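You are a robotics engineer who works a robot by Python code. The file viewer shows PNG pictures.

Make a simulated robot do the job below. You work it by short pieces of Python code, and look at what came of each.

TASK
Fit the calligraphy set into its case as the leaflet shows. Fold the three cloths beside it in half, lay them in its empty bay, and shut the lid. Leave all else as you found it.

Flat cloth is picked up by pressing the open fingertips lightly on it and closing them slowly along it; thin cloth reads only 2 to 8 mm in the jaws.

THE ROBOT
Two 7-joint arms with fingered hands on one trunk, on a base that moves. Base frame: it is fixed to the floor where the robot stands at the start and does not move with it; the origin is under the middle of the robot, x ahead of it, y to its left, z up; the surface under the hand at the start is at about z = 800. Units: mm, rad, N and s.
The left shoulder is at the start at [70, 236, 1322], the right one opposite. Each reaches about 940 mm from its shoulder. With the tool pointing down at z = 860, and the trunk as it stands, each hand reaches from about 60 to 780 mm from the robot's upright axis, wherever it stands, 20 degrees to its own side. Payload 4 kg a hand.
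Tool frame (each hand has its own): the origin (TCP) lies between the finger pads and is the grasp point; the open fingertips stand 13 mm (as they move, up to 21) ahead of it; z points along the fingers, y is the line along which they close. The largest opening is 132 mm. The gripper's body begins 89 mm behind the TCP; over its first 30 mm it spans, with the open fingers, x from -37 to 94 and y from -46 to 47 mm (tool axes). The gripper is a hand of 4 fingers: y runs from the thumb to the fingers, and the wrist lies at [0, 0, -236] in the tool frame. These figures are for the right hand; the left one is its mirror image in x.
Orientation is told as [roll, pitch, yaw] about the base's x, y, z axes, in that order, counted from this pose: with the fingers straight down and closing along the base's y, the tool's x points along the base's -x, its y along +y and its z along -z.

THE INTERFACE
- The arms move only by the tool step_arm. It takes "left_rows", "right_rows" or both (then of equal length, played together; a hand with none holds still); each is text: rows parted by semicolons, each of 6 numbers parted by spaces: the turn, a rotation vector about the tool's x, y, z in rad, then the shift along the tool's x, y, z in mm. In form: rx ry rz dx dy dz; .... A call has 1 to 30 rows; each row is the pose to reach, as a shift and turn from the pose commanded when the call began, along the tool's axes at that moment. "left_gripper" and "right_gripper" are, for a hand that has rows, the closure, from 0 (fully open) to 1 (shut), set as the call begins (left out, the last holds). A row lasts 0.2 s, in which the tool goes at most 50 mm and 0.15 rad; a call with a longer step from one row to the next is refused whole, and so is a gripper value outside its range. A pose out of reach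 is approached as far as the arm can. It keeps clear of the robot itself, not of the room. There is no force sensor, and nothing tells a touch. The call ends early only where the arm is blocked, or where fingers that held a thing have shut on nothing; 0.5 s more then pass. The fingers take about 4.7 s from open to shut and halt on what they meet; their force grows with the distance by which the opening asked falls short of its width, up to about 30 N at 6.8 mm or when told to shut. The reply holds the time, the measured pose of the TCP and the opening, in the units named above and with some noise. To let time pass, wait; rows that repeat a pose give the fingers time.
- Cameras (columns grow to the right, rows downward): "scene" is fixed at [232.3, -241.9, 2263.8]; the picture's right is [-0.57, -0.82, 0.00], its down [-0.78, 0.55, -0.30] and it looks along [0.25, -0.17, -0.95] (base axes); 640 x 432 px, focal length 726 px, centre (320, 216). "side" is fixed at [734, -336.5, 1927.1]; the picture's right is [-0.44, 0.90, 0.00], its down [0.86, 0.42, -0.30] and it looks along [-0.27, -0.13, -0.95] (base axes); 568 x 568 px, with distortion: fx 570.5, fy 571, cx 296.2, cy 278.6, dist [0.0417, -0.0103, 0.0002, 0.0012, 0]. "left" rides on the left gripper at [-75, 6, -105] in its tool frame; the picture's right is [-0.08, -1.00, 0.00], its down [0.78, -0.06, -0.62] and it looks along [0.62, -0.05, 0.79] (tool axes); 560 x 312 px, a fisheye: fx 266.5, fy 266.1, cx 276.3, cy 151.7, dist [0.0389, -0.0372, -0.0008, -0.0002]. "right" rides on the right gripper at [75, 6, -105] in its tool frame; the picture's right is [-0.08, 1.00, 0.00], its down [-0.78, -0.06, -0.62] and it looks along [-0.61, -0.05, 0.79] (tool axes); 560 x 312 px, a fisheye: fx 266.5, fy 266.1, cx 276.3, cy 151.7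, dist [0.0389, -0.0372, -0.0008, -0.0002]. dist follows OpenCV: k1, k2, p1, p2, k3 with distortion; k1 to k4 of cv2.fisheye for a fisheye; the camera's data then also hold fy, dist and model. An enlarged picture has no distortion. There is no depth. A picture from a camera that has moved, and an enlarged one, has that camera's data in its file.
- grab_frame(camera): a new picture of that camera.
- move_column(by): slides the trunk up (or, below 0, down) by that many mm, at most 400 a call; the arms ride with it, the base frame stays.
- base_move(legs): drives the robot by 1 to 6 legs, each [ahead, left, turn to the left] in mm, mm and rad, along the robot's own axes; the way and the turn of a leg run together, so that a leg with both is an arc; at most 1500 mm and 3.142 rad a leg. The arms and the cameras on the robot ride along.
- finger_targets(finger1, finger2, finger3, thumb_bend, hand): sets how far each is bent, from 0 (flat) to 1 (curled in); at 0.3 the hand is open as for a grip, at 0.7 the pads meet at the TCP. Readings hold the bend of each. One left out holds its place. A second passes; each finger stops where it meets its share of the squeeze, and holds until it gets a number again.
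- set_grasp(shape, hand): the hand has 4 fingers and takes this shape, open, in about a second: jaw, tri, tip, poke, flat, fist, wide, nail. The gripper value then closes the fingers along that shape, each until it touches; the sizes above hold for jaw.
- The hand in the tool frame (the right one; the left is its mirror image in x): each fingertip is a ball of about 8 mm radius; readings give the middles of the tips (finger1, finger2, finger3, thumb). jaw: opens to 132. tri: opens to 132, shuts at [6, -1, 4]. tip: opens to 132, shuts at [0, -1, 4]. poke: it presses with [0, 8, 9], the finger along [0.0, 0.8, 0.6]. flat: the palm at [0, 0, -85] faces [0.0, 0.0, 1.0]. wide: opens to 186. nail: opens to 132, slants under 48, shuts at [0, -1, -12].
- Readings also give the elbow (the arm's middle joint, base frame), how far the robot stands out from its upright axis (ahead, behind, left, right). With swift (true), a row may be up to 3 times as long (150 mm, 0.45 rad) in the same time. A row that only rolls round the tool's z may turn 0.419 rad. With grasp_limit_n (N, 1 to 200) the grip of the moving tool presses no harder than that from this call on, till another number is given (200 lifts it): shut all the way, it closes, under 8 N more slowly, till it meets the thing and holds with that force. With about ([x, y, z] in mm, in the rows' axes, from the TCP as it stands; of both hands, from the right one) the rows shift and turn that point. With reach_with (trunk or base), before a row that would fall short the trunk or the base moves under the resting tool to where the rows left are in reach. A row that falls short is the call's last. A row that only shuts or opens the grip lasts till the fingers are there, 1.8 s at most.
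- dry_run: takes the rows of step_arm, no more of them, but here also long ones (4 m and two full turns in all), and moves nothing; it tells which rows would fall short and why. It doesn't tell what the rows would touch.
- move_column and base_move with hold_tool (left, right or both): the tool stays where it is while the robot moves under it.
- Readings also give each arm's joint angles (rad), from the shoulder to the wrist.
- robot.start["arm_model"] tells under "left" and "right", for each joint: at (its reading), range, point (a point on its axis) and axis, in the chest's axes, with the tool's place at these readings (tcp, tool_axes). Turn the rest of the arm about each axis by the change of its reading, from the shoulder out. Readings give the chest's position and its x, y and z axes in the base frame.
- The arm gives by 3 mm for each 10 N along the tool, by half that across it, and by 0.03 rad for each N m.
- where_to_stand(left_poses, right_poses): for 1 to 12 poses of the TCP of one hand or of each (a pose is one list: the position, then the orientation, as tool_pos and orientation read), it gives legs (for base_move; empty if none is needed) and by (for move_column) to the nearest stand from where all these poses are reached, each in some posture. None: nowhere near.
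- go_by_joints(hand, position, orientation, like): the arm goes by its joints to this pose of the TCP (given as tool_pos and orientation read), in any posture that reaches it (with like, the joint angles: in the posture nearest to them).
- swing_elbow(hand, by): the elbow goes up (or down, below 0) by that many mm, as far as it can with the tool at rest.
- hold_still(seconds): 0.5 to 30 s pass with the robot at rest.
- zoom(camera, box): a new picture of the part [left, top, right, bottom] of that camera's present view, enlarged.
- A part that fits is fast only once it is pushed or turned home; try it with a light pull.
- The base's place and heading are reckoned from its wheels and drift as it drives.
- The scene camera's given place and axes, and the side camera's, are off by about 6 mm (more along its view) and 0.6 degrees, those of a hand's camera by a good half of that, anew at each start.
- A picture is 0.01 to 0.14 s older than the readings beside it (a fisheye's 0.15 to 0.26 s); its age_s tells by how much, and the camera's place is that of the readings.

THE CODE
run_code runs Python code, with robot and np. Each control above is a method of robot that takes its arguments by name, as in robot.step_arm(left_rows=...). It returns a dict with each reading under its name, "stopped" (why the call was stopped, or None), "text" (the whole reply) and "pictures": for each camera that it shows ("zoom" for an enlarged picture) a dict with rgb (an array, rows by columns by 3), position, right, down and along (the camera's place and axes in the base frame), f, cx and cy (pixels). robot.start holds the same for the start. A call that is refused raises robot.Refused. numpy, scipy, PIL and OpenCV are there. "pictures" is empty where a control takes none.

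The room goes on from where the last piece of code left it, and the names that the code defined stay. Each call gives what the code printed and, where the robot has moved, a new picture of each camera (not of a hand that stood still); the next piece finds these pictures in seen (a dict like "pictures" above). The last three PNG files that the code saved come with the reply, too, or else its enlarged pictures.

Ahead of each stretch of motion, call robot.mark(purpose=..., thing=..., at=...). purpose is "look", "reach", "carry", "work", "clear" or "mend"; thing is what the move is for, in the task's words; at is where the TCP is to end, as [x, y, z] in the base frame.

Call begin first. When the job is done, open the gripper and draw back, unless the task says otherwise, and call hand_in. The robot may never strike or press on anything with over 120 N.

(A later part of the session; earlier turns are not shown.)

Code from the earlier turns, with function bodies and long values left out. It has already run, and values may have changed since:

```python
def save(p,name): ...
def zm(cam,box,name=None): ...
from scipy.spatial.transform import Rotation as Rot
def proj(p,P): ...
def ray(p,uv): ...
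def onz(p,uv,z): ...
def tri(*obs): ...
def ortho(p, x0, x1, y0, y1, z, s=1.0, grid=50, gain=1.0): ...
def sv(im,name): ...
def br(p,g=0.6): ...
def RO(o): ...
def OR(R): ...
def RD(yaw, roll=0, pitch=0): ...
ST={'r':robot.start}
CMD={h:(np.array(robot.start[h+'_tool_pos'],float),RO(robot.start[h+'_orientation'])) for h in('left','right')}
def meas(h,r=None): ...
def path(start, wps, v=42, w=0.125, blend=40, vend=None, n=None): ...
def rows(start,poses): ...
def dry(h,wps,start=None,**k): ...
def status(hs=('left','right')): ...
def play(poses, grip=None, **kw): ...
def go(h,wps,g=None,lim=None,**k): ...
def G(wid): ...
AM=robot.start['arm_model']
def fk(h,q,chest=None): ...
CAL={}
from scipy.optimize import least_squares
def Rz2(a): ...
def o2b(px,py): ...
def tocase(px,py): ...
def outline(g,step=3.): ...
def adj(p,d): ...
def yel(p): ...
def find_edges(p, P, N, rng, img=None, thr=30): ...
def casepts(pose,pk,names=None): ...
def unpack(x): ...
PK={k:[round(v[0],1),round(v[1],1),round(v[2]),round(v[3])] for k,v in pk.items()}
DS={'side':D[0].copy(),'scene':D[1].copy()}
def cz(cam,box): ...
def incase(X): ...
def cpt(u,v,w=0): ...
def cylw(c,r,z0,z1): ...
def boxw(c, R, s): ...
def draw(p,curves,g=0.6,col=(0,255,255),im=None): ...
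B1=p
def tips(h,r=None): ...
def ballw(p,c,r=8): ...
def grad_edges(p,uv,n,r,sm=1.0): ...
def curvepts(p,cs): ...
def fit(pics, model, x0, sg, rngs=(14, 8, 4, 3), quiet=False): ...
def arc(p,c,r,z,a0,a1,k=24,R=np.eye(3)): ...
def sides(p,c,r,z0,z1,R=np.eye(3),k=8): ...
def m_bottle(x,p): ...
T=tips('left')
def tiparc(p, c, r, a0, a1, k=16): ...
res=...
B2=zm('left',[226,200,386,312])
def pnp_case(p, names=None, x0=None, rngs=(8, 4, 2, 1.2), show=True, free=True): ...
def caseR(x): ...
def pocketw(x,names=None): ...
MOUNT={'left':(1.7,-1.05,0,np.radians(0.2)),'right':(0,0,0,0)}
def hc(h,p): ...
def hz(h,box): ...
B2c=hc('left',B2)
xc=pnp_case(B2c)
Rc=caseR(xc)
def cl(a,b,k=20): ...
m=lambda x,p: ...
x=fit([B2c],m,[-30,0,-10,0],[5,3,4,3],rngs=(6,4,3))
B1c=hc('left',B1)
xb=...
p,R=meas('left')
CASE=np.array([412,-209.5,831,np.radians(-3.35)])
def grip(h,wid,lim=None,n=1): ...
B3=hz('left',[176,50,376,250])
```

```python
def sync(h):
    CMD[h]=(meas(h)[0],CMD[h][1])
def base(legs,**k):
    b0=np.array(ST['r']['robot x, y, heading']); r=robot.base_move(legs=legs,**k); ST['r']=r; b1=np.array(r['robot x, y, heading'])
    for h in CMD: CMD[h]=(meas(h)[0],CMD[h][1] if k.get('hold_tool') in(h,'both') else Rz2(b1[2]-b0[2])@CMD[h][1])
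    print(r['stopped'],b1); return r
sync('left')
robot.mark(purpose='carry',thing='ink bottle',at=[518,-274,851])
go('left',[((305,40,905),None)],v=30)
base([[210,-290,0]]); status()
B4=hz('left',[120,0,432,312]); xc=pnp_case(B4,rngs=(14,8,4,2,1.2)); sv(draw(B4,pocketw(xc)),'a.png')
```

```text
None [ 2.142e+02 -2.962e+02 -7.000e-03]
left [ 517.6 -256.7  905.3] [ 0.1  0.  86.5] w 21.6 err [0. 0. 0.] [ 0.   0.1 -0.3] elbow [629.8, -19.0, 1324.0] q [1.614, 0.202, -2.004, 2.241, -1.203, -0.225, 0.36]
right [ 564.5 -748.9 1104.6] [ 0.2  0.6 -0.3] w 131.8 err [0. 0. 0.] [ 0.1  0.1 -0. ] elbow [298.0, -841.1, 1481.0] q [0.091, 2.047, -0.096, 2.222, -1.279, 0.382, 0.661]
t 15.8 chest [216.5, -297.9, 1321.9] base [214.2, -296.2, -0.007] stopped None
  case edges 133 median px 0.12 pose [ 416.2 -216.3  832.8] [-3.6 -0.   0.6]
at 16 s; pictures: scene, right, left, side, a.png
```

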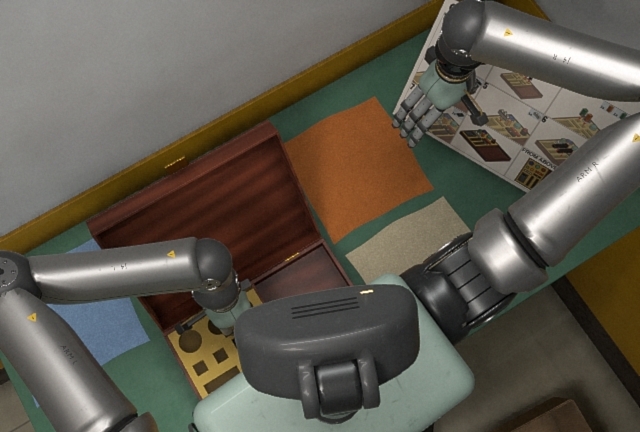

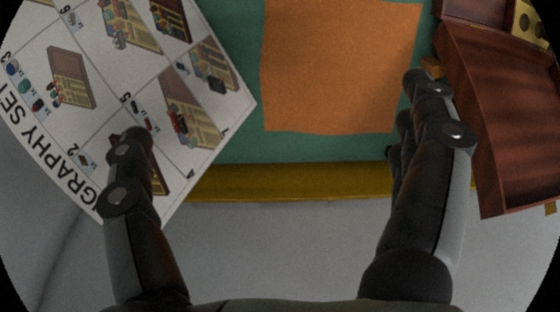

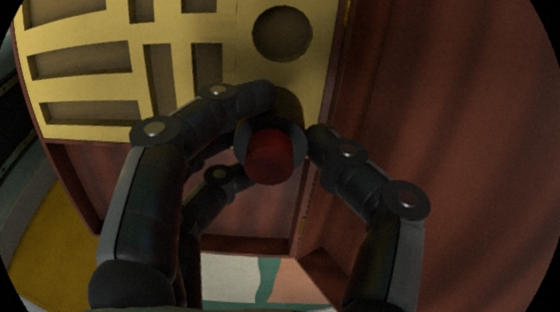

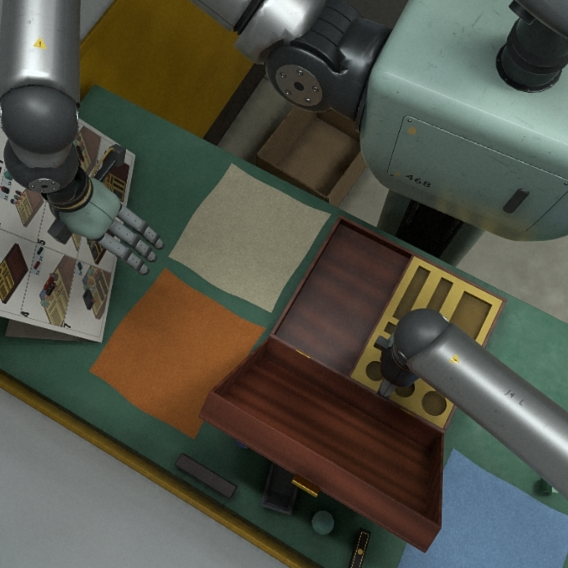

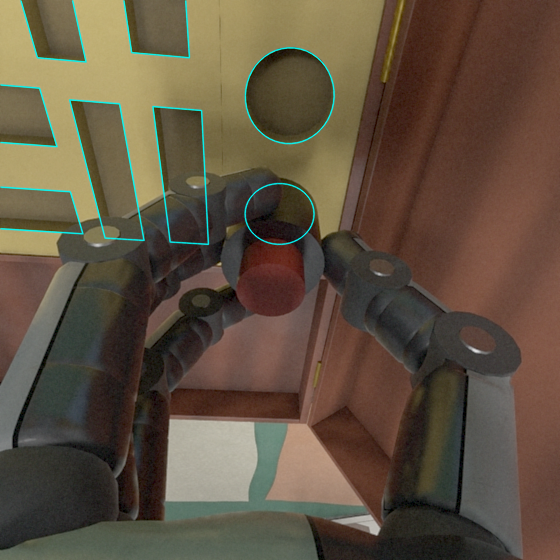

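```python
B5=hz('left',[215,70,335,190])
def Rt(a,b): return Rot.from_rotvec([a,b,0]).as_matrix()
def m_bh(x,p):
    c=x[:3]; R=Rt(x[3],x[4])
    return [arc(p,c,18,0,-75,-5,12,R),arc(p,c,18,34.35,-115,115,40,R),arc(p,c,11.04,48.43,-175,175,40,R),arc(p,c,11.04,34.35,-70,70,16,R)]
p,R=meas('left')
xh=fit([B5],m_bh,[p[0]+0.3,p[1]-1.3,p[2]-31.5,0,-0.03],[3,3,1.5,.04,.04]); print(xh[:3].round(2),np.degrees(xh[3:]).round(2),'in tool',(R.T@(xh[:3]-p)).round(2))
sv(draw(B5,m_bh(xh,B5),0.45),'a.png')
def pocket(xc,k): return caseR(xc)@np.array([PK[k][0],PK[k][1],0])+xc[:3]
print(pocket(xc,'bottle'))
Zr=zm('right',[400,20,500,120]); sv(br(Zr,0.5),'b.png')
```

```text
edges 108 of 108 median px 0.24
[ 517.05 -259.4   873.42] [-0.97 -0.86] in tool [ 2.73  0.32 31.88]
[ 518.84312485 -281.83943455  831.71891368]
at 16 s; pictures: a.png, b.png
```

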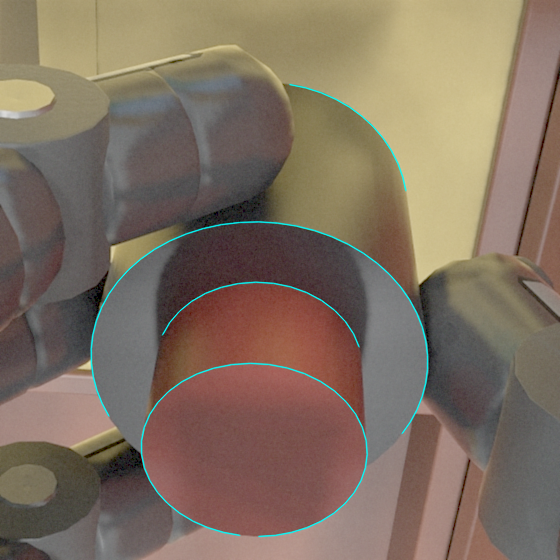

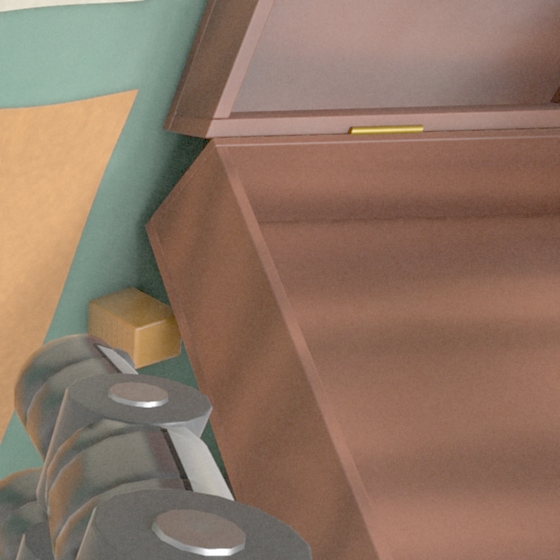

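```python
def shift(h,d,dyaw=0,**k):
    return go(h,[(CMD[h][0]+np.array(d,float),Rz2(dyaw)@CMD[h][1])],**k)
d=pocket(xc,'bottle')+[0,0,4]-xh[:3]
go('left',[(CMD['left'][0]+[d[0],d[1],-15],None),(CMD['left'][0]+d,None)],v=22,blend=12); status(['left'])
B4=hz('left',[60,0,372,312]); xc=pnp_case(B4,x0=xc,rngs=(4,2,1.2)); 
B5=hz('left',[215,60,345,190]); xh=fit([B5],m_bh,xh+np.r_[d,0,0],[3,3,1.5,.04,.04],rngs=(8,4,3))
print(xh[:3].round(2),np.degrees(xh[3:]).round(2),'to pocket',(pocket(xc,'bottle')-xh[:3]).round(2))
sv(draw(B4,pocketw(xc)),'a.png'); sv(draw(B5,m_bh(xh,B5)+pocketw(xc,['bottle']),0.45),'b.png')
```

```text
left [ 519.  -279.   867.5] [ 0.1  0.  86.5] w 21.3 err [-0.4  0.1 -0.1] [ 0.   0.1 -0.3] elbow [630.9, -44.0, 1293.1] q [1.529, 0.129, -2.044, 2.117, -1.171, -0.279, 0.314]
t 17.1 chest [216.4, -297.1, 1321.7] base [214.1, -296.1, -0.007] stopped None
  case edges 159 median px 0.15 pose [ 416.1 -217.   831.8] [-3.58 -0.04  0.52]
  edges 107 of 108 median px 0.22
[ 518.15 -281.62  835.54] [-1.05 -1.02] to pocket [ 0.62 -0.98 -4.65]
at 17 s; pictures: scene, left, side, a.png, b.png
```

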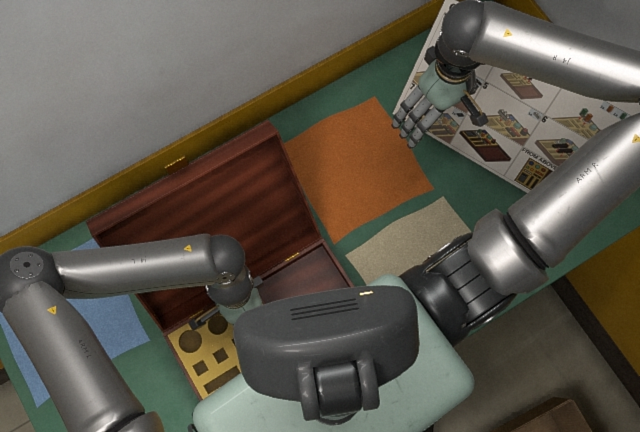

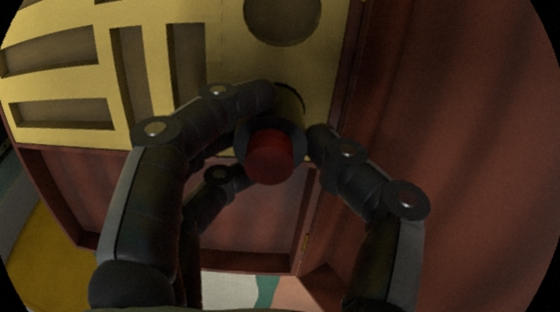

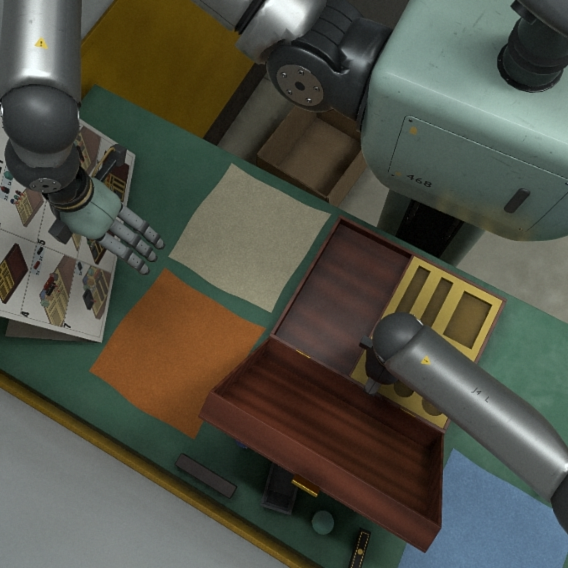

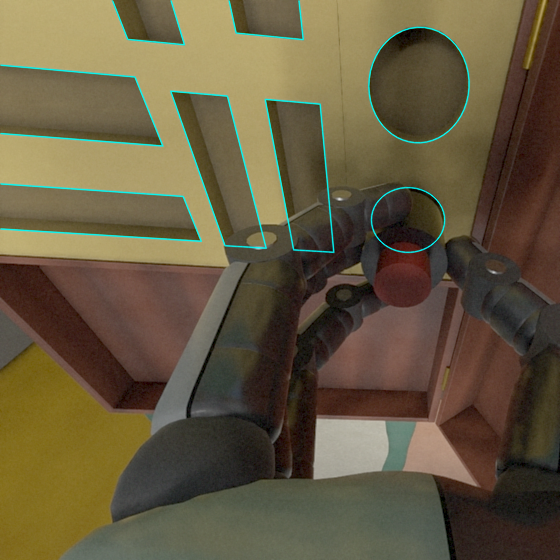

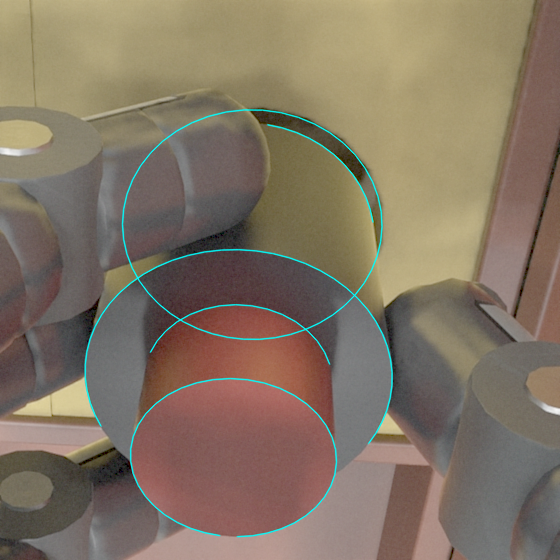

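```python
def down(h,dxy,dz,dyaw=0,first=2.0,step=5.):
    p0,Ra=CMD[h]; R=Rz2(dyaw)@Ra; p1=p0+[dxy[0],dxy[1],-first]; ps=[(p1,R)]
    n=max(int(np.ceil((dz-first)/step)),1); w=np.ones(n); w[0]=0.6 if n>1 else 1
    for s in np.cumsum(w)/w.sum(): ps.append((p1-[0,0,(dz-first)*s],R))
    return play({h:ps})
down('left',(0.6,-0.7),16.2,first=1.5); status(['left'])
B4=hz('left',[60,0,372,312]); xc=pnp_case(B4,x0=xc,rngs=(4,2,1.2))
B5=hz('left',[215,60,345,190])
def m_bh2(x,p): return m_bh(x,p)[1:]
xh=fit([B5],m_bh2,xh+np.r_[0.6,-0.7,-16.2,0,0],[3,3,3,.02,.02],rngs=(8,4,3))
print(xh[:3].round(2),np.degrees(xh[3:]).round(2),'to pocket',(pocket(xc,'bottle')-xh[:3]).round(2))
sv(draw(B5,m_bh2(xh,B5),0.45),'a.png')
```

```text
left [ 519.4 -280.3  852.2] [ 0.1  0.  86.5] w 21.3 err [-0.6 -0.5  0.8] [ 0.   0.1 -0.3] elbow [630.0, -45.8, 1282.1] q [1.497, 0.122, -2.066, 2.082, -1.154, -0.305, 0.284]
t 18.4 chest [216.2, -297.3, 1321.8] base [214.2, -296.1, -0.007] stopped None
  case edges 149 median px 0.16 pose [ 416.7 -217.4  832.4] [-3.58 -0.02  0.56]
  edges 95 of 96 median px 0.24
[ 518.31 -282.64  820.69] [-0.25  0.01] to pocket [ 1.07 -0.34 10.75]
at 18 s; pictures: scene, left, side, a.png
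```

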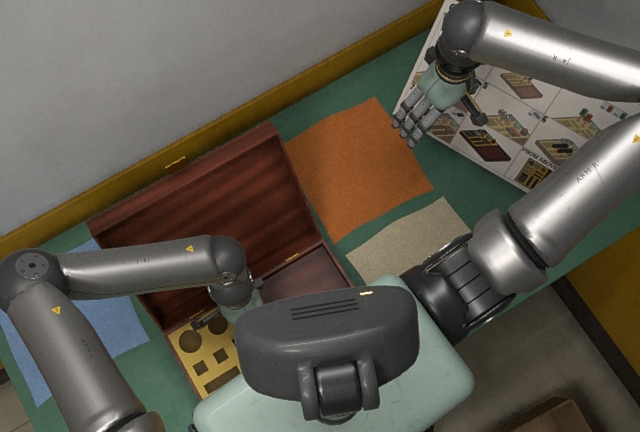

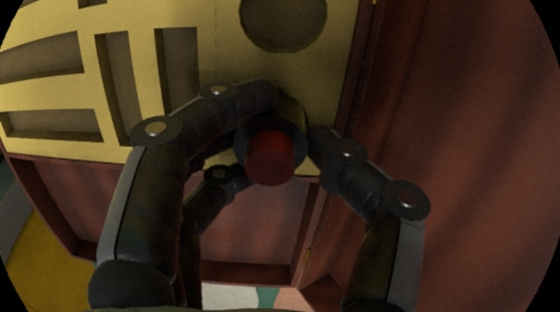

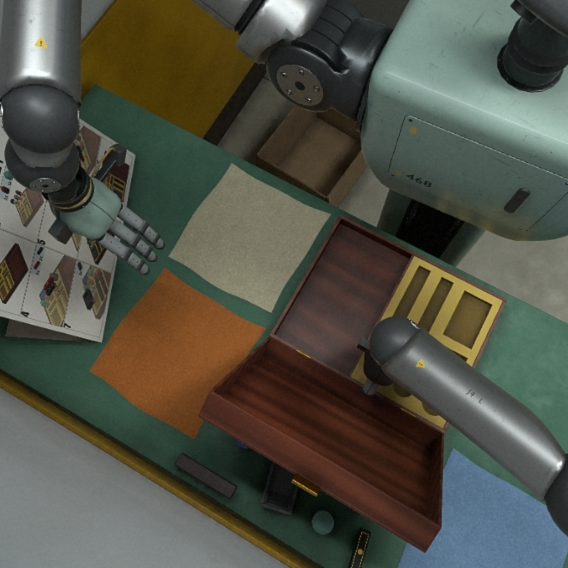

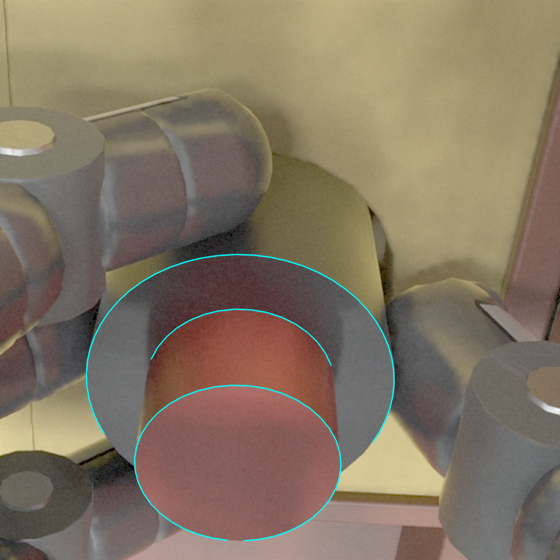

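```python
CASE=np.array([416.4,-217,832,np.radians(-3.58)])
def reanchor(cam,box):
    p=cz(cam,box); x=pnp_case(p,rngs=(10,5,2,1.2),free=False); return x
def jac(h,q,chest=None):
    P,R=fk(h,q,chest); J=np.zeros((6,7))
    for i in range(7):
        d=q.copy(); d[i]+=1e-5; P2,R2=fk(h,d,chest); J[:3,i]=(P2[-1]-P[-1])/1e-5; J[3:,i]=Rot.from_matrix(R2@R.T).as_rotvec()/1e-5*300
    return P,R,J
def simarm(h,poses,q=None,chest=None):
    q=np.array(ST['r'][h+'_joint angles'] if q is None else q,float); lo,hi=np.array(AM[h]['range']).T; out=[]
    for p,Rg in poses:
        for it in range(8):
            P,R,J=jac(h,q,chest); e=np.r_[p-P[-1],Rot.from_matrix(Rg@R.T).as_rotvec()*300]
            if np.abs(e).max()<0.3: break
            W=np.ones(7)
            for k in range(3):
                Jw=J*W; dq=W*(Jw.T@np.linalg.solve(Jw@Jw.T+100*np.eye(6),e)); bad=((q+dq<lo+.02)&(dq<0))|((q+dq>hi-.02)&(dq>0))
                if not (bad&(W>0)).any(): break
                W[bad]=0
            q=np.clip(q+dq,lo,hi)
        out.append((q.copy(),P,np.abs(e).max()))
    return out
s=(np.array([558.6,-7.6,1165.6]),RD(0)); o=simarm('left',path(s,[((715,240,930),RD(90))]),robot.start['left_joint angles'],[4,-2,1322]); print(o[-1][0].round(2),o[-1][1][3].round())
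o=simarm('left',path((np.array([715,240,930.]),RD(90)),[((312,64,890),RD(87))]),[1.569,0.091,-2.353,0.468,-1.143,0.682,-1.038],[4,-2,1322]); print(o[-1][0].round(2),o[-1][1][3].round())
def lidax(th):
    t=np.radians(th); Rc=Rz2(CASE[3]); return cpt(147,0,1),Rc@[-np.cos(t),0,np.sin(t)],Rc@[0,1,0],Rc@[np.sin(t),0,np.cos(t)]
def lidw(th):
    H,a,v,n=lidax(th); return boxw(H+a*145.5+v*(-83.6),np.stack([a,v,n],1),(291,369.3,47))
def liddist(P,th):
    H,a,v,n=lidax(th); d=(P-H)@np.stack([a,v,n],1)
    f=lambda lo,hi: np.linalg.norm(np.maximum(np.maximum(np.array(lo)-d,d-np.array(hi)),0),axis=-1)
    return np.minimum(f([0,-268.3,0],[291,101,47]),f([291,-110,20],[310,-58,47]))
def holdpose(th,s=255,vv=-246,nn=25,phi=70):
    H,a,v,n=lidax(th); f=np.radians(phi); z=v*np.sin(f)-a*np.cos(f); y=n; return H+a*s+v*vv+n*nn,np.stack([np.cross(y,z),y,z],1)
for phi in(45,60,75):
    ps=path(CMD['right'],[holdpose(122,vv=-320,phi=phi),holdpose(122,phi=phi)])+[holdpose(t,phi=phi) for t in(115,108,101,94,87,80,73)]
    o=simarm('right',ps)
    for i in(-8,-5,-3,-1): print(phi,o[i][0].round(2),o[i][1][[3,5,7]].round().tolist(),round(o[i][2],1))
p=cz('side',[150,330,500,568]); sv(draw(p,lidw(122)),'a.png'); reanchor('side',[335,245,520,435])
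```

```text
[ 1.54  0.05 -2.4   0.39 -1.15  0.73 -1.06] [ 417.  233. 1289.]
[ 1.42  0.34 -1.87  2.21 -1.37 -0.32  0.24] [ 403.  324. 1264.]
45 [-1.13  2.31  0.64  1.64 -0.43  1.07  2.94] [[516.0, -775.0, 1405.0], [773.0, -659.0, 1191.0], [696.0, -491.0, 1044.0]] 9.3
45 [-0.78  1.98  0.53  2.15 -0.54  0.64  2.8 ] [[407.0, -844.0, 1412.0], [642.0, -645.0, 1243.0], [621.0, -476.0, 1079.0]] 0.0
45 [-0.46  1.56  0.43  2.47 -0.86  0.37  2.64] [[310.0, -878.0, 1319.0], [540.0, -639.0, 1256.0], [559.0, -472.0, 1089.0]] 0.0
45 [-0.48  1.1   0.57  2.47 -1.23  0.35  2.2 ] [[238.0, -848.0, 1183.0], [502.0, -675.0, 1213.0], [537.0, -495.0, 1064.0]] 39.8
60 [-1.13  2.09  0.62  1.74 -0.3   1.02  2.93] [[461.0, -824.0, 1380.0], [725.0, -704.0, 1171.0], [679.0, -505.0, 1052.0]] 27.2
60 [-0.9   1.82  0.52  2.11 -0.38  0.73  2.72] [[376.0, -864.0, 1365.0], [631.0, -682.0, 1195.0], [621.0, -476.0, 1079.0]] 0.1
60 [-0.65  1.37  0.52  2.37 -0.81  0.52  2.43] [[269.0, -874.0, 1262.0], [540.0, -676.0, 1207.0], [559.0, -473.0, 1089.0]] 0.1
60 [-0.64  0.91  0.68  2.49 -1.2   0.46  2.05] [[181.0, -816.0, 1148.0], [470.0, -686.0, 1181.0], [510.0, -479.0, 1075.0]] 12.5
75 [-1.13  1.95  0.46  1.8   0.02  1.02  2.95] [[396.0, -859.0, 1349.0], [665.0, -724.0, 1153.0], [655.0, -506.0, 1064.0]] 48.4
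75 [-0.98  1.82  0.36  2.05  0.03  0.85  2.77] [[376.0, -865.0, 1351.0], [618.0, -705.0, 1139.0], [621.0, -476.0, 1079.0]] 0.1
75 [-0.63  1.27  0.36  2.26 -0.7   0.71  2.28] [[250.0, -866.0, 1231.0], [542.0, -700.0, 1150.0], [559.0, -473.0, 1089.0]] 0.1
75 [-0.93  1.02  0.65  2.42 -0.85  0.65  1.94] [[163.0, -836.0, 1203.0], [465.0, -695.0, 1143.0], [497.0, -469.0, 1084.0]] 0.0
  case edges 168 median px 0.1 pose [ 414.8 -208.8  830.9] [-3.33 -0.   -0.  ]
at 18 s; pictures: a.png
```

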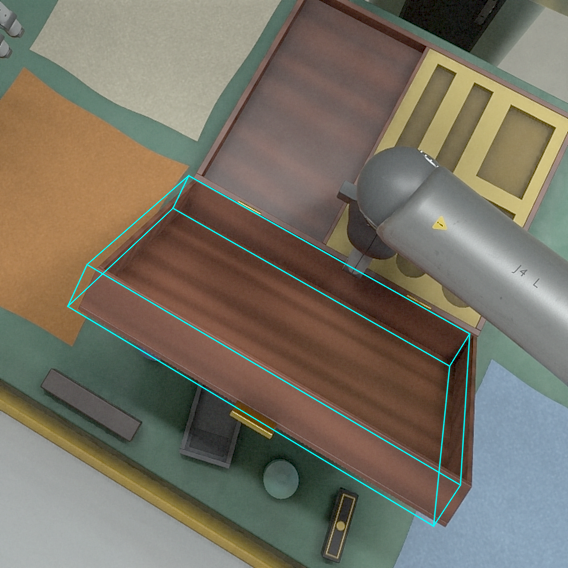

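```python
ANCH={'side':[],'scene':[]}
def rigid(p,a,b):
    # move the camera so that a case seen at a lies at b
    R=Rz2(b[3]-a[3]); q=dict(p); q['position']=R@(p['position']-a[:3])+b[:3]
    for k in('right','down','along'): q[k]=R@p[k]
    return q
OLD=np.array([414.9,-208.8,830.9,np.radians(-3.31)]); NEW=CASE.copy()
def sc(cam,p): return rigid(adj(p,DS[cam]),OLD,NEW)
def cz(cam,box): return sc(cam,zm(cam,box))
reanchor('side',[335,245,520,435])
def holdpose(th,s=255,vv=-246,nn=25,phi=70,flip=1):
    H,a,v,n=lidax(th); f=np.radians(phi); z=v*np.sin(f)-a*np.cos(f); y=n*flip; return H+a*s+v*vv+n*nn,np.stack([np.cross(y,z),y,z],1)
for flip in(1,-1):
  for phi in(45,70):
    kw=dict(phi=phi,flip=flip)
    wp=[holdpose(122,vv=-320,**kw),holdpose(122,**kw)]
    ps=path(CMD['right'],wp)+[holdpose(t,**kw) for t in(115,108,101,94,87,80)]
    o=simarm('right',ps); print('flip',flip,'phi',phi,len(ps))
    for i in(-7,-4,-2): print('  ',o[i][0].round(2),o[i][1][[3,5,7]].round().tolist(),round(o[i][2],1))
    if len(ps)>30: ps=ps[1:-8:2]+ps[-8:]
    print(robot.dry_run(right_rows=rows(CMD['right'],ps))['text'])
```

```text
case edges 168 median px 0.1 pose [ 416.3 -217.   832. ] [-3.6 -0.   0. ]
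flip 1 phi 45 26
   [-1.13  2.31  0.64  1.64 -0.43  1.07  2.94] [[516.0, -775.0, 1405.0], [773.0, -659.0, 1191.0], [696.0, -491.0, 1044.0]] 9.3
   [-0.78  1.98  0.53  2.15 -0.54  0.64  2.8 ] [[407.0, -844.0, 1412.0], [642.0, -645.0, 1243.0], [621.0, -476.0, 1079.0]] 0.0
   [-0.46  1.56  0.43  2.47 -0.86  0.37  2.64] [[310.0, -878.0, 1319.0], [540.0, -639.0, 1256.0], [559.0, -472.0, 1089.0]] 0.0
right hand would fall short: row 26 (row 26: joint 4 at its end (1 is at the shoulder); short by 25.0 mm and 0.105 rad; the last pose is in reach with the trunk moved by 100.0 mm; with reach_with the robot looks for a place from which the rows are in reach)
right fingertips at the last pose, as now bent (base frame): [[599.0, -454.0, 1115.0], [600.0, -470.0, 1099.0], [602.0, -487.0, 1083.0], [454.0, -462.0, 1074.0]]
flip 1 phi 70 28
   [-1.13  2.01  0.5   1.74 -0.1   1.07  2.89] [[410.0, -853.0, 1356.0], [681.0, -720.0, 1168.0], [658.0, -509.0, 1063.0]] 45.7
   [-0.97  1.79  0.46  2.07 -0.16  0.81  2.73] [[369.0, -867.0, 1349.0], [622.0, -699.0, 1158.0], [621.0, -476.0, 1079.0]] 0.1
   [-0.71  1.33  0.46  2.3  -0.69  0.65  2.33] [[256.0, -871.0, 1251.0], [541.0, -694.0, 1170.0], [559.0, -473.0, 1089.0]] 0.2
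right hand would fall short: row 18, 19, 20, 21, 22, 23 (row 18: joint 1, 7 at its end (1 is at the shoulder); short by 13.0 mm and 0.122 rad; another posture of the arm reaches the last pose; with reach_with the robot looks for a place from which the rows are in reach)
right fingertips at the last pose, as now bent (base frame): [[597.0, -461.0, 1122.0], [600.0, -469.0, 1101.0], [603.0, -477.0, 1080.0], [454.0, -461.0, 1076.0]]
flip -1 phi 45 23
   [-1.13  2.38  0.51  1.61 -0.16  1.1  -0.02] [[529.0, -760.0, 1410.0], [782.0, -654.0, 1178.0], [704.0, -481.0, 1036.0]] 0.0
   [-0.63  2.14  0.25  2.16 -0.27  0.66 -0.26] [[419.0, -819.0, 1461.0], [642.0, -645.0, 1243.0], [621.0, -476.0, 1079.0]] 0.0
   [-0.13  1.92 -0.13  2.48 -0.42  0.39 -0.47] [[326.0, -858.0, 1433.0], [540.0, -639.0, 1256.0], [559.0, -472.0, 1089.0]] 0.0
right hand would fall short: row 23 (row 23: joint 4 at its end (1 is at the shoulder); short by 25.0 mm and 0.105 rad; the last pose is in reach with the trunk moved by 100.0 mm; with reach_with the robot looks for a place from which the rows are in reach)
right fingertips at the last pose, as now bent (base frame): [[457.0, -477.0, 1058.0], [455.0, -461.0, 1074.0], [453.0, -445.0, 1090.0], [601.0, -471.0, 1100.0]]
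flip -1 phi 70 23
   [ 0.78  0.97 -0.82  1.47 -1.29  0.83 -0.71] [[447.0, -805.0, 1184.0], [733.0, -706.0, 1105.0], [704.0, -481.0, 1036.0]] 0.0
   [ 0.28  1.32 -0.46  2.04 -0.81  0.74 -0.63] [[334.0, -864.0, 1235.0], [622.0, -699.0, 1158.0], [621.0, -476.0, 1079.0]] 0.1
   [-0.18  1.84 -0.47  2.31  0.    0.68 -0.67] [[321.0, -869.0, 1395.0], [541.0, -694.0, 1170.0], [559.0, -473.0, 1089.0]] 0.2
every row is in reach
right fingertips at the last pose, as now bent (base frame): [[458.0, -468.0, 1054.0], [455.0, -460.0, 1075.0], [451.0, -452.0, 1097.0], [601.0, -470.0, 1102.0]]
at 18 s; pictures: scene, side, 068_zoom.png
```

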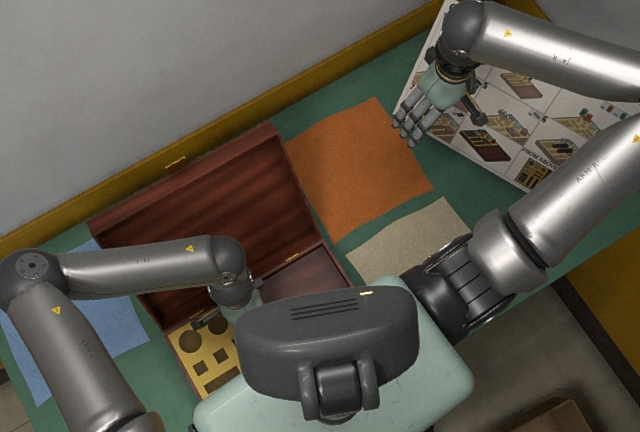

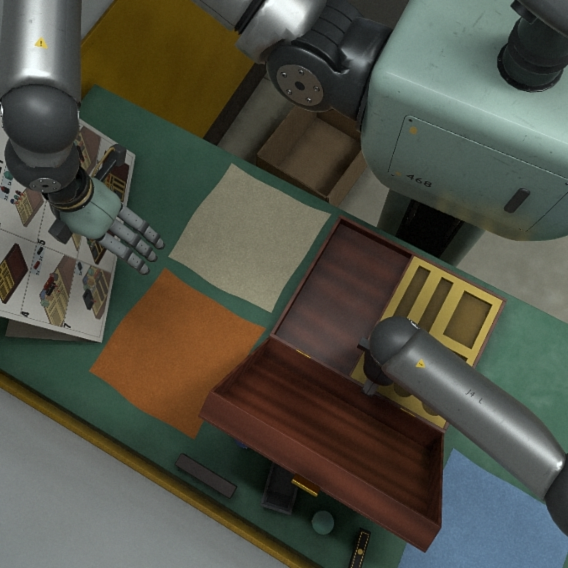

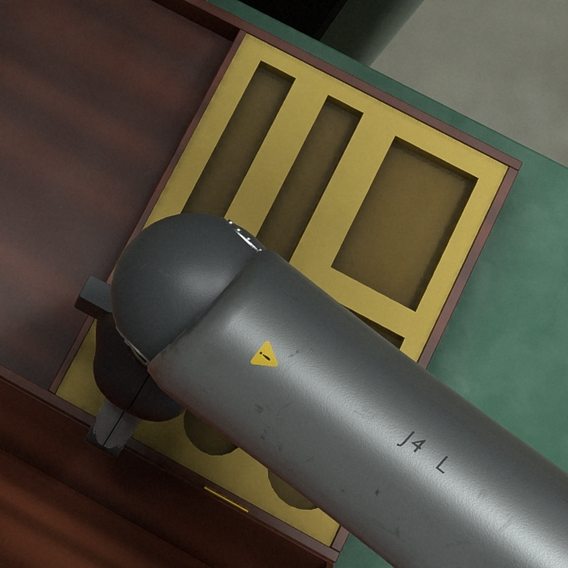

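```python
def HP(th,vv=-246,nn=25): return holdpose(th,s=245,vv=vv,nn=nn,phi=70,flip=-1)
def body(h,P,R,wid):
    # spheres (centres, radii) for the arm and the hand
    C=[];r=[]
    for a,b,rad in((1,3,52),(3,4,44),(4,5,40)):
        for t in np.linspace(0,1,9): C.append(P[a]*(1-t)+P[b]*t); r.append(rad)
    sx=1 if h=='right' else -1; k=min(74,wid/2+30); L=[((0,0,z),34) for z in(-210,-180,-150)]
    L+=[((x,y,z),20) for x in(-19,19) for y in(-27,27) for z in(-125,-100)]+[((sx*x,6,-108),17) for x in(50,78)]
    for x in(-23,0,23): L+=[((x,wid/2+8,5),8),((x,(wid/2+8+k)/2,-12),9),((x,k,-35),11),((x,(k+38)/2,-65),11)]
    L+=[((0,-wid/2-9,4),9),((0,-(wid/2+9+k)/2,-15),11),((0,-k,-45),12),((0,-(k+38)/2,-70),12)]
    for c,rad in L: C.append(P[-1]+R@np.array(c,float)); r.append(rad)
    return np.array(C),np.array(r,float)
WALLU=470.
def check(poses,th=122,wid={'left':50,'right':50},chest=None,verbose=False):
    n=max(len(v) for v in poses.values()); B={}
    ths=np.broadcast_to(th,(n,)) if np.ndim(th)==0 else list(th)+[th[-1]]*(n-len(th))
    for h in('left','right'):
        ps=poses.get(h,[CMD[h]]); ps=ps+[ps[-1]]*(n-len(ps)); o=simarm(h,ps,chest=chest)
        B[h]=[body(h,P,ps[i][1],wid[h]) for i,(q,P,e) in enumerate(o)]
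        if h in poses:
            lid=[(liddist(C,ths[i])-r).min() for i,(C,r) in enumerate(B[h])]
            wall=[(WALLU-((C-CASE[:3])@Rz2(CASE[3]))[:,0]-r).min() for C,r in B[h]]
            print(h,'rows',n,'ik err %.1f'%max(e for _,_,e in o),'lid min %.0f (row %d) end %.0f'%(min(lid),np.argmin(lid),lid[-1]),'wall %.0f'%min(wall),'elbow',o[-1][1][3].round(),'q',o[-1][0].round(2))
            if verbose: print(np.round(lid))
    d=[(np.linalg.norm(a[0][:,None]-b[0][None],axis=2)-a[1][:,None]-b[1][None]).min() for a,b in zip(B['left'],B['right'])]
    print('arm to arm %.0f'%min(d))
robot.mark(purpose='clear',thing='ink bottle',at=[519,-280,910])
grip('left',52)
sync('left'); sync('right')
pl=path(CMD['left'],[((519,-280,915),None),((540,-50,935),None),((640,-30,935),None)],blend=30)
pr=path(CMD['right'],[HP(122,vv=-330,nn=23.5),HP(122,nn=23.5)],blend=25)
check({'left':pl,'right':pr},122,{'left':52,'right':95},verbose=True)
```

```text
left width 55.4 tips [[-22.4, 34.6, 4.4], [-0.4, 36.2, 5.1], [22.8, 35.2, 4.5], [0.0, -37.4, 3.2]] t 20.1
left rows 18 ik err 0.1 lid min 13 (row 0) end 66 wall 191 elbow [ 516.  198. 1359.] q [ 1.8   0.91 -2.13  2.11 -1.18 -0.06 -0.48]
[13. 30. 37. 38. 39. 39. 45. 66. 75. 74. 67. 66. 66. 66. 66. 66. 66. 66.]
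right rows 18 ik err 0.3 lid min 24 (row 16) end 24 wall 83 elbow [ 441. -808. 1184.] q [ 0.76  0.99 -0.84  1.49 -1.25  0.84 -0.7 ]
[197. 187. 175. 162. 150. 139. 128. 118. 108.  98.  88.  79.  69.  59.
  45.  25.  24.  24.]
arm to arm 274
at 20 s; pictures: scene, left, side
```

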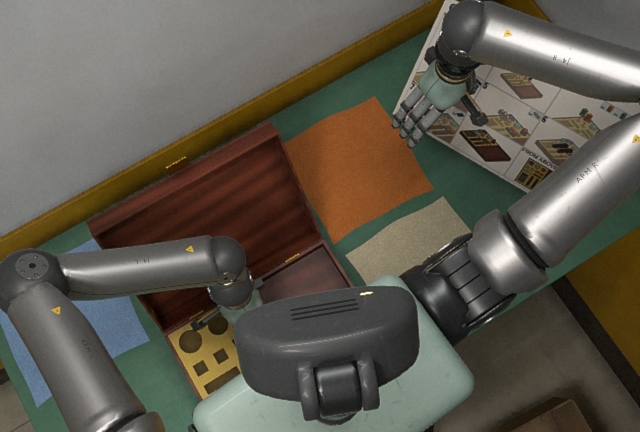

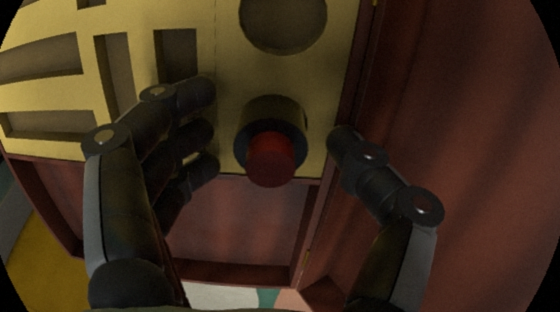

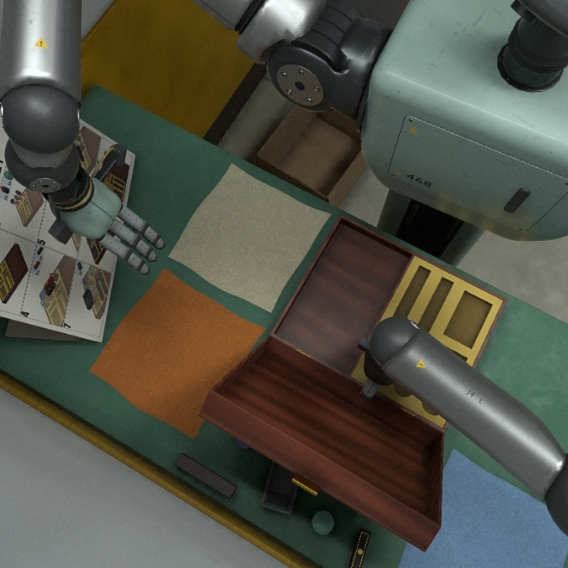

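```python
robot.mark(purpose='reach',thing='lid of the case',at=[float(v) for v in HP(122)[0].round()])
play({'left':pl,'right':pr},{'right':G(88),'left':G(60)}); status()
Rz_=hz('right',[130,0,442,312]); sv(draw(Rz_,lidw(122)),'a.png')
p=cz('side',[130,330,330,530]); sv(draw(p,lidw(122)),'b.png')
```

```text
left [641.8 -29.9 934.5] [ 0.1  0.2 86.4] w 59.5 err [ 1.8  0.1 -0.5] [-0.2  0.1 -0.3] elbow [514.0, 199.9, 1359.1] q [1.801, 0.92, -2.128, 2.114, -1.178, -0.066, -0.489]
right [ 696.5 -480.3 1028.7] [ 61.6 -52.8  30.5] w 86.1 err [-0.7  0.8  0.4] [ 0.1  0.1 -0.2] elbow [435.0, -817.2, 1195.1] q [0.784, 1.033, -0.909, 1.543, -1.15, 0.867, -0.635]
t 24.8 chest [217.1, -295.5, 1321.7] base [214.1, -296.1, -0.007] stopped None
at 25 s; pictures: scene, right, left, side, a.png, b.png
```

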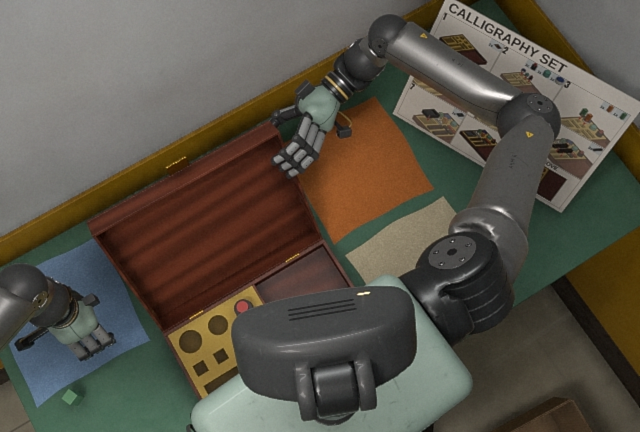

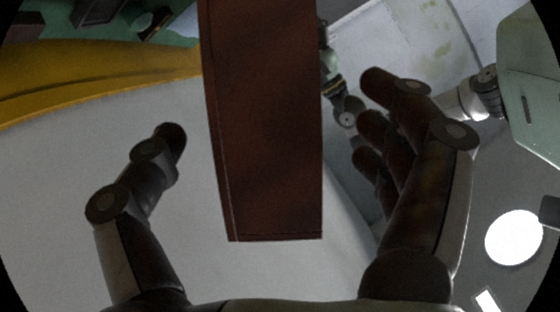

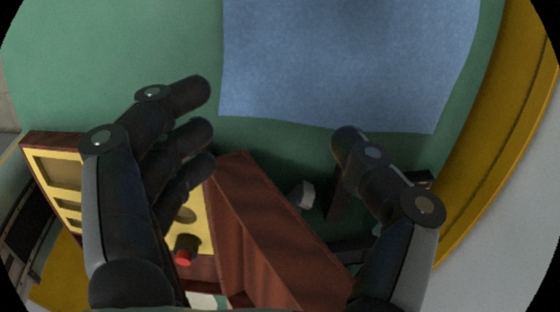

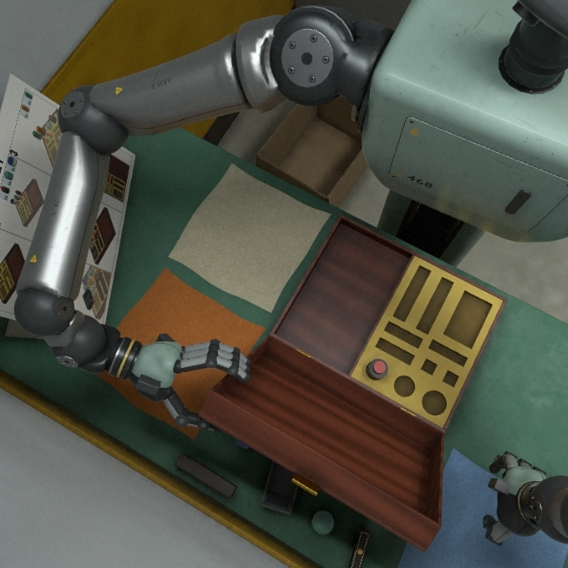

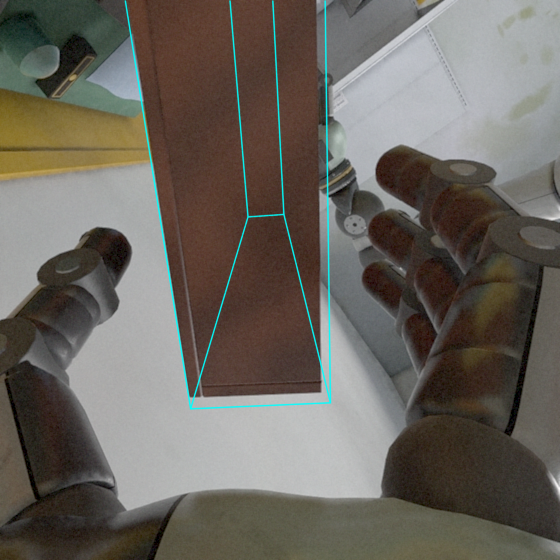

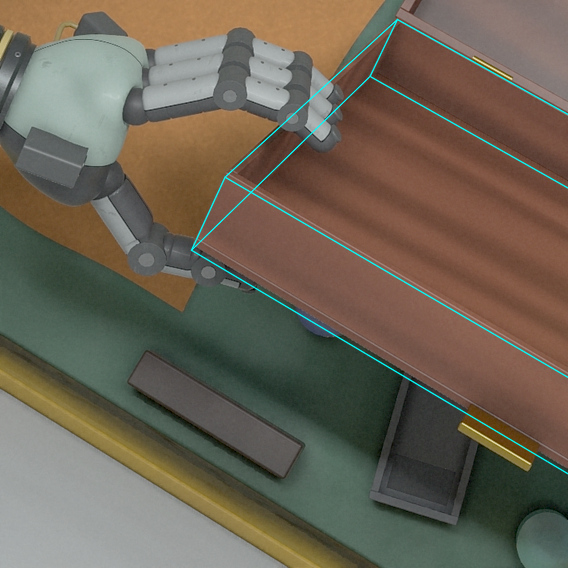

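```python
def lidpath(t0,t1,rate=5.,**k):
    n=max(int(np.ceil(abs(t1-t0)/rate)),1)+1; w=np.ones(n)
    if n>=3: w[0]=w[-1]=0.5
    ths=t0+(t1-t0)*np.cumsum(w)/w.sum(); return [HP(t,**k) for t in ths],ths
grip('right',42,8)
robot.mark(purpose='work',thing='lid of the case, held up off the parts',at=[float(v) for v in HP(98)[0].round()])
pr,ths=lidpath(122,98); play({'right':pr}); TH=98; status(['right']); print(ST['r']['right_fingertips'])
Rz_=hz('right',[130,0,442,312]); sv(draw(Rz_,lidw(TH)),'a.png')
F0=cz('side',[160,330,420,568]); sv(draw(F0,lidw(TH)),'b.png'); reanchor('side',[335,245,520,435])
```

```text
right width 40.3 tips [[23.3, 26.4, 4.7], [-0.4, 25.9, 4.8], [-23.7, 26.2, 4.5], [-0.1, -29.9, 2.9]] t 26.6
right [ 605.7 -473.8 1072.9] [ 22.3 -68.6  65.6] w 41.1 err [-0.8  1.6  0.8] [ 0.  -0.   0.1] elbow [324.0, -874.1, 1275.9] q [0.351, 1.459, -0.674, 2.122, -0.569, 0.737, -0.616]
t 28.4 chest [216.7, -295.6, 1322.0] base [214.1, -296.1, -0.007] stopped None
[[22.8, 29.5, 4.8], [0.0, 28.8, 4.5], [-22.7, 29.4, 4.5], [0.0, -29.3, 3.0]]
  case edges 440 median px 0.1 pose [ 415.6 -216.8  832.1] [-3.73 -0.   -0.  ]
at 28 s; pictures: scene, right, side, a.png, b.png
```

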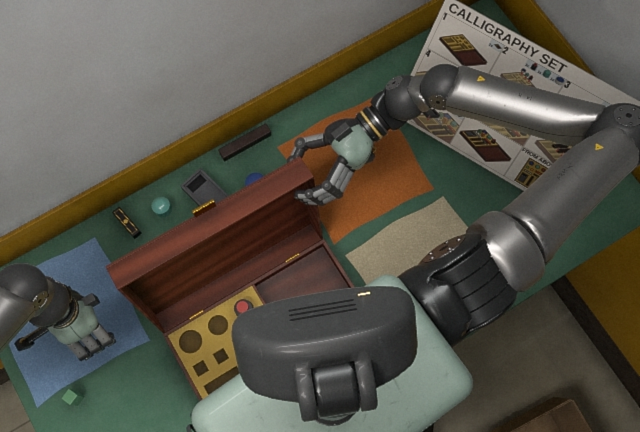

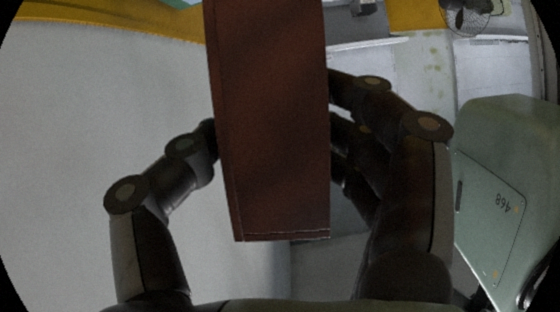

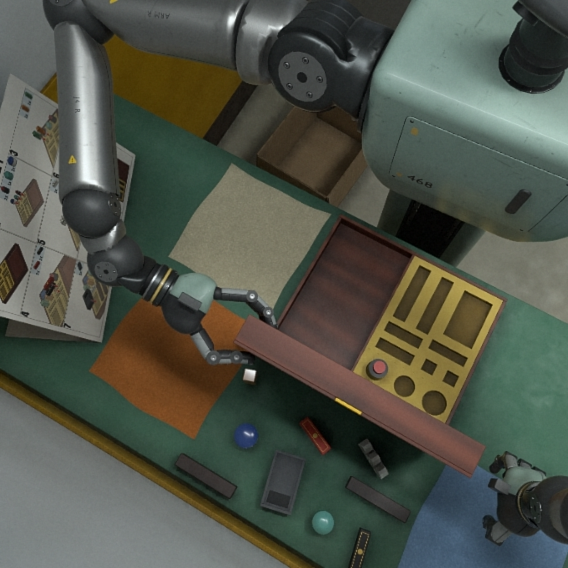

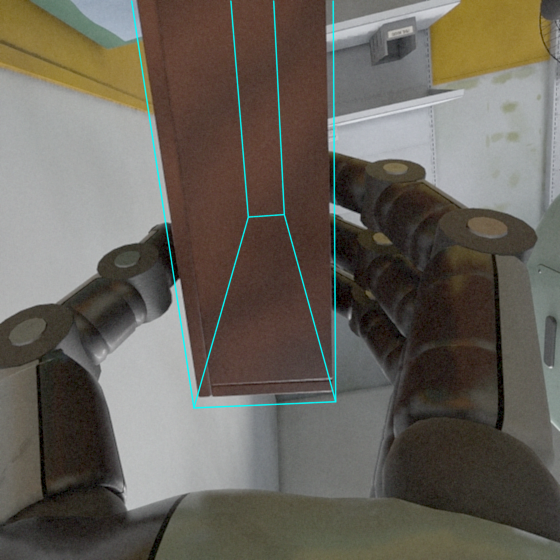

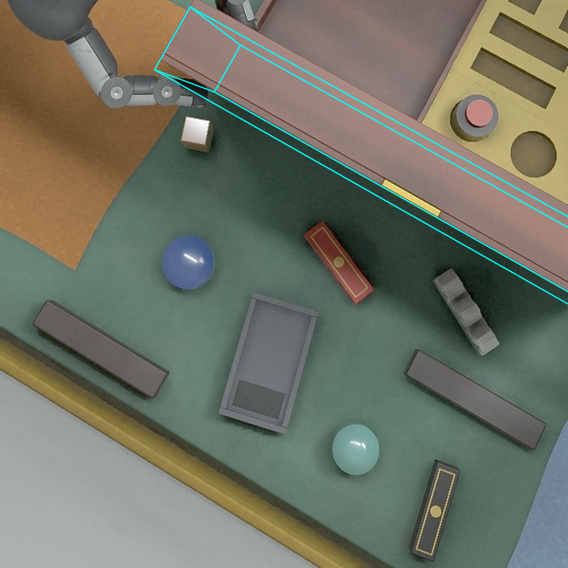

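```python
xs=reanchor('side',[335,245,520,435]); CASE=xs[:4].copy(); CASE[2]=832
def lidedges(th,dn=47):
    H,a,v,n=lidax(th); L=lambda p,q:np.linspace(p,q,25)
    return [L(H+a*291+v*-255+n*dn,H+a*291+v*-120+n*dn),L(H+a*291+v*-45+n*dn,H+a*291+v*90+n*dn),L(H+a*291+v*-255,H+a*291+v*90)]
Fl=cz('side',[225,270,495,540]); x=fit([Fl],lambda x,p:lidedges(x[0],x[1]),[96.5,47],[3,1],rngs=(6,4,3)); print('lid',x)
Fa=cz('side',[165,350,335,520]); Fb=cz('side',[275,410,430,568]); Fs=cz('scene',[95,110,290,245])
sv(br(Fa),'a.png'); sv(br(Fb),'b.png'); sv(br(Fs),'c.png')
```

```text
case edges 440 median px 0.09 pose [ 415.6 -216.8  832.1] [-3.73 -0.   -0.  ]
  edges 75 of 75 median px 0.14
lid [96.90771319 46.60936734]
at 28 s; pictures: a.png, b.png, c.png
```

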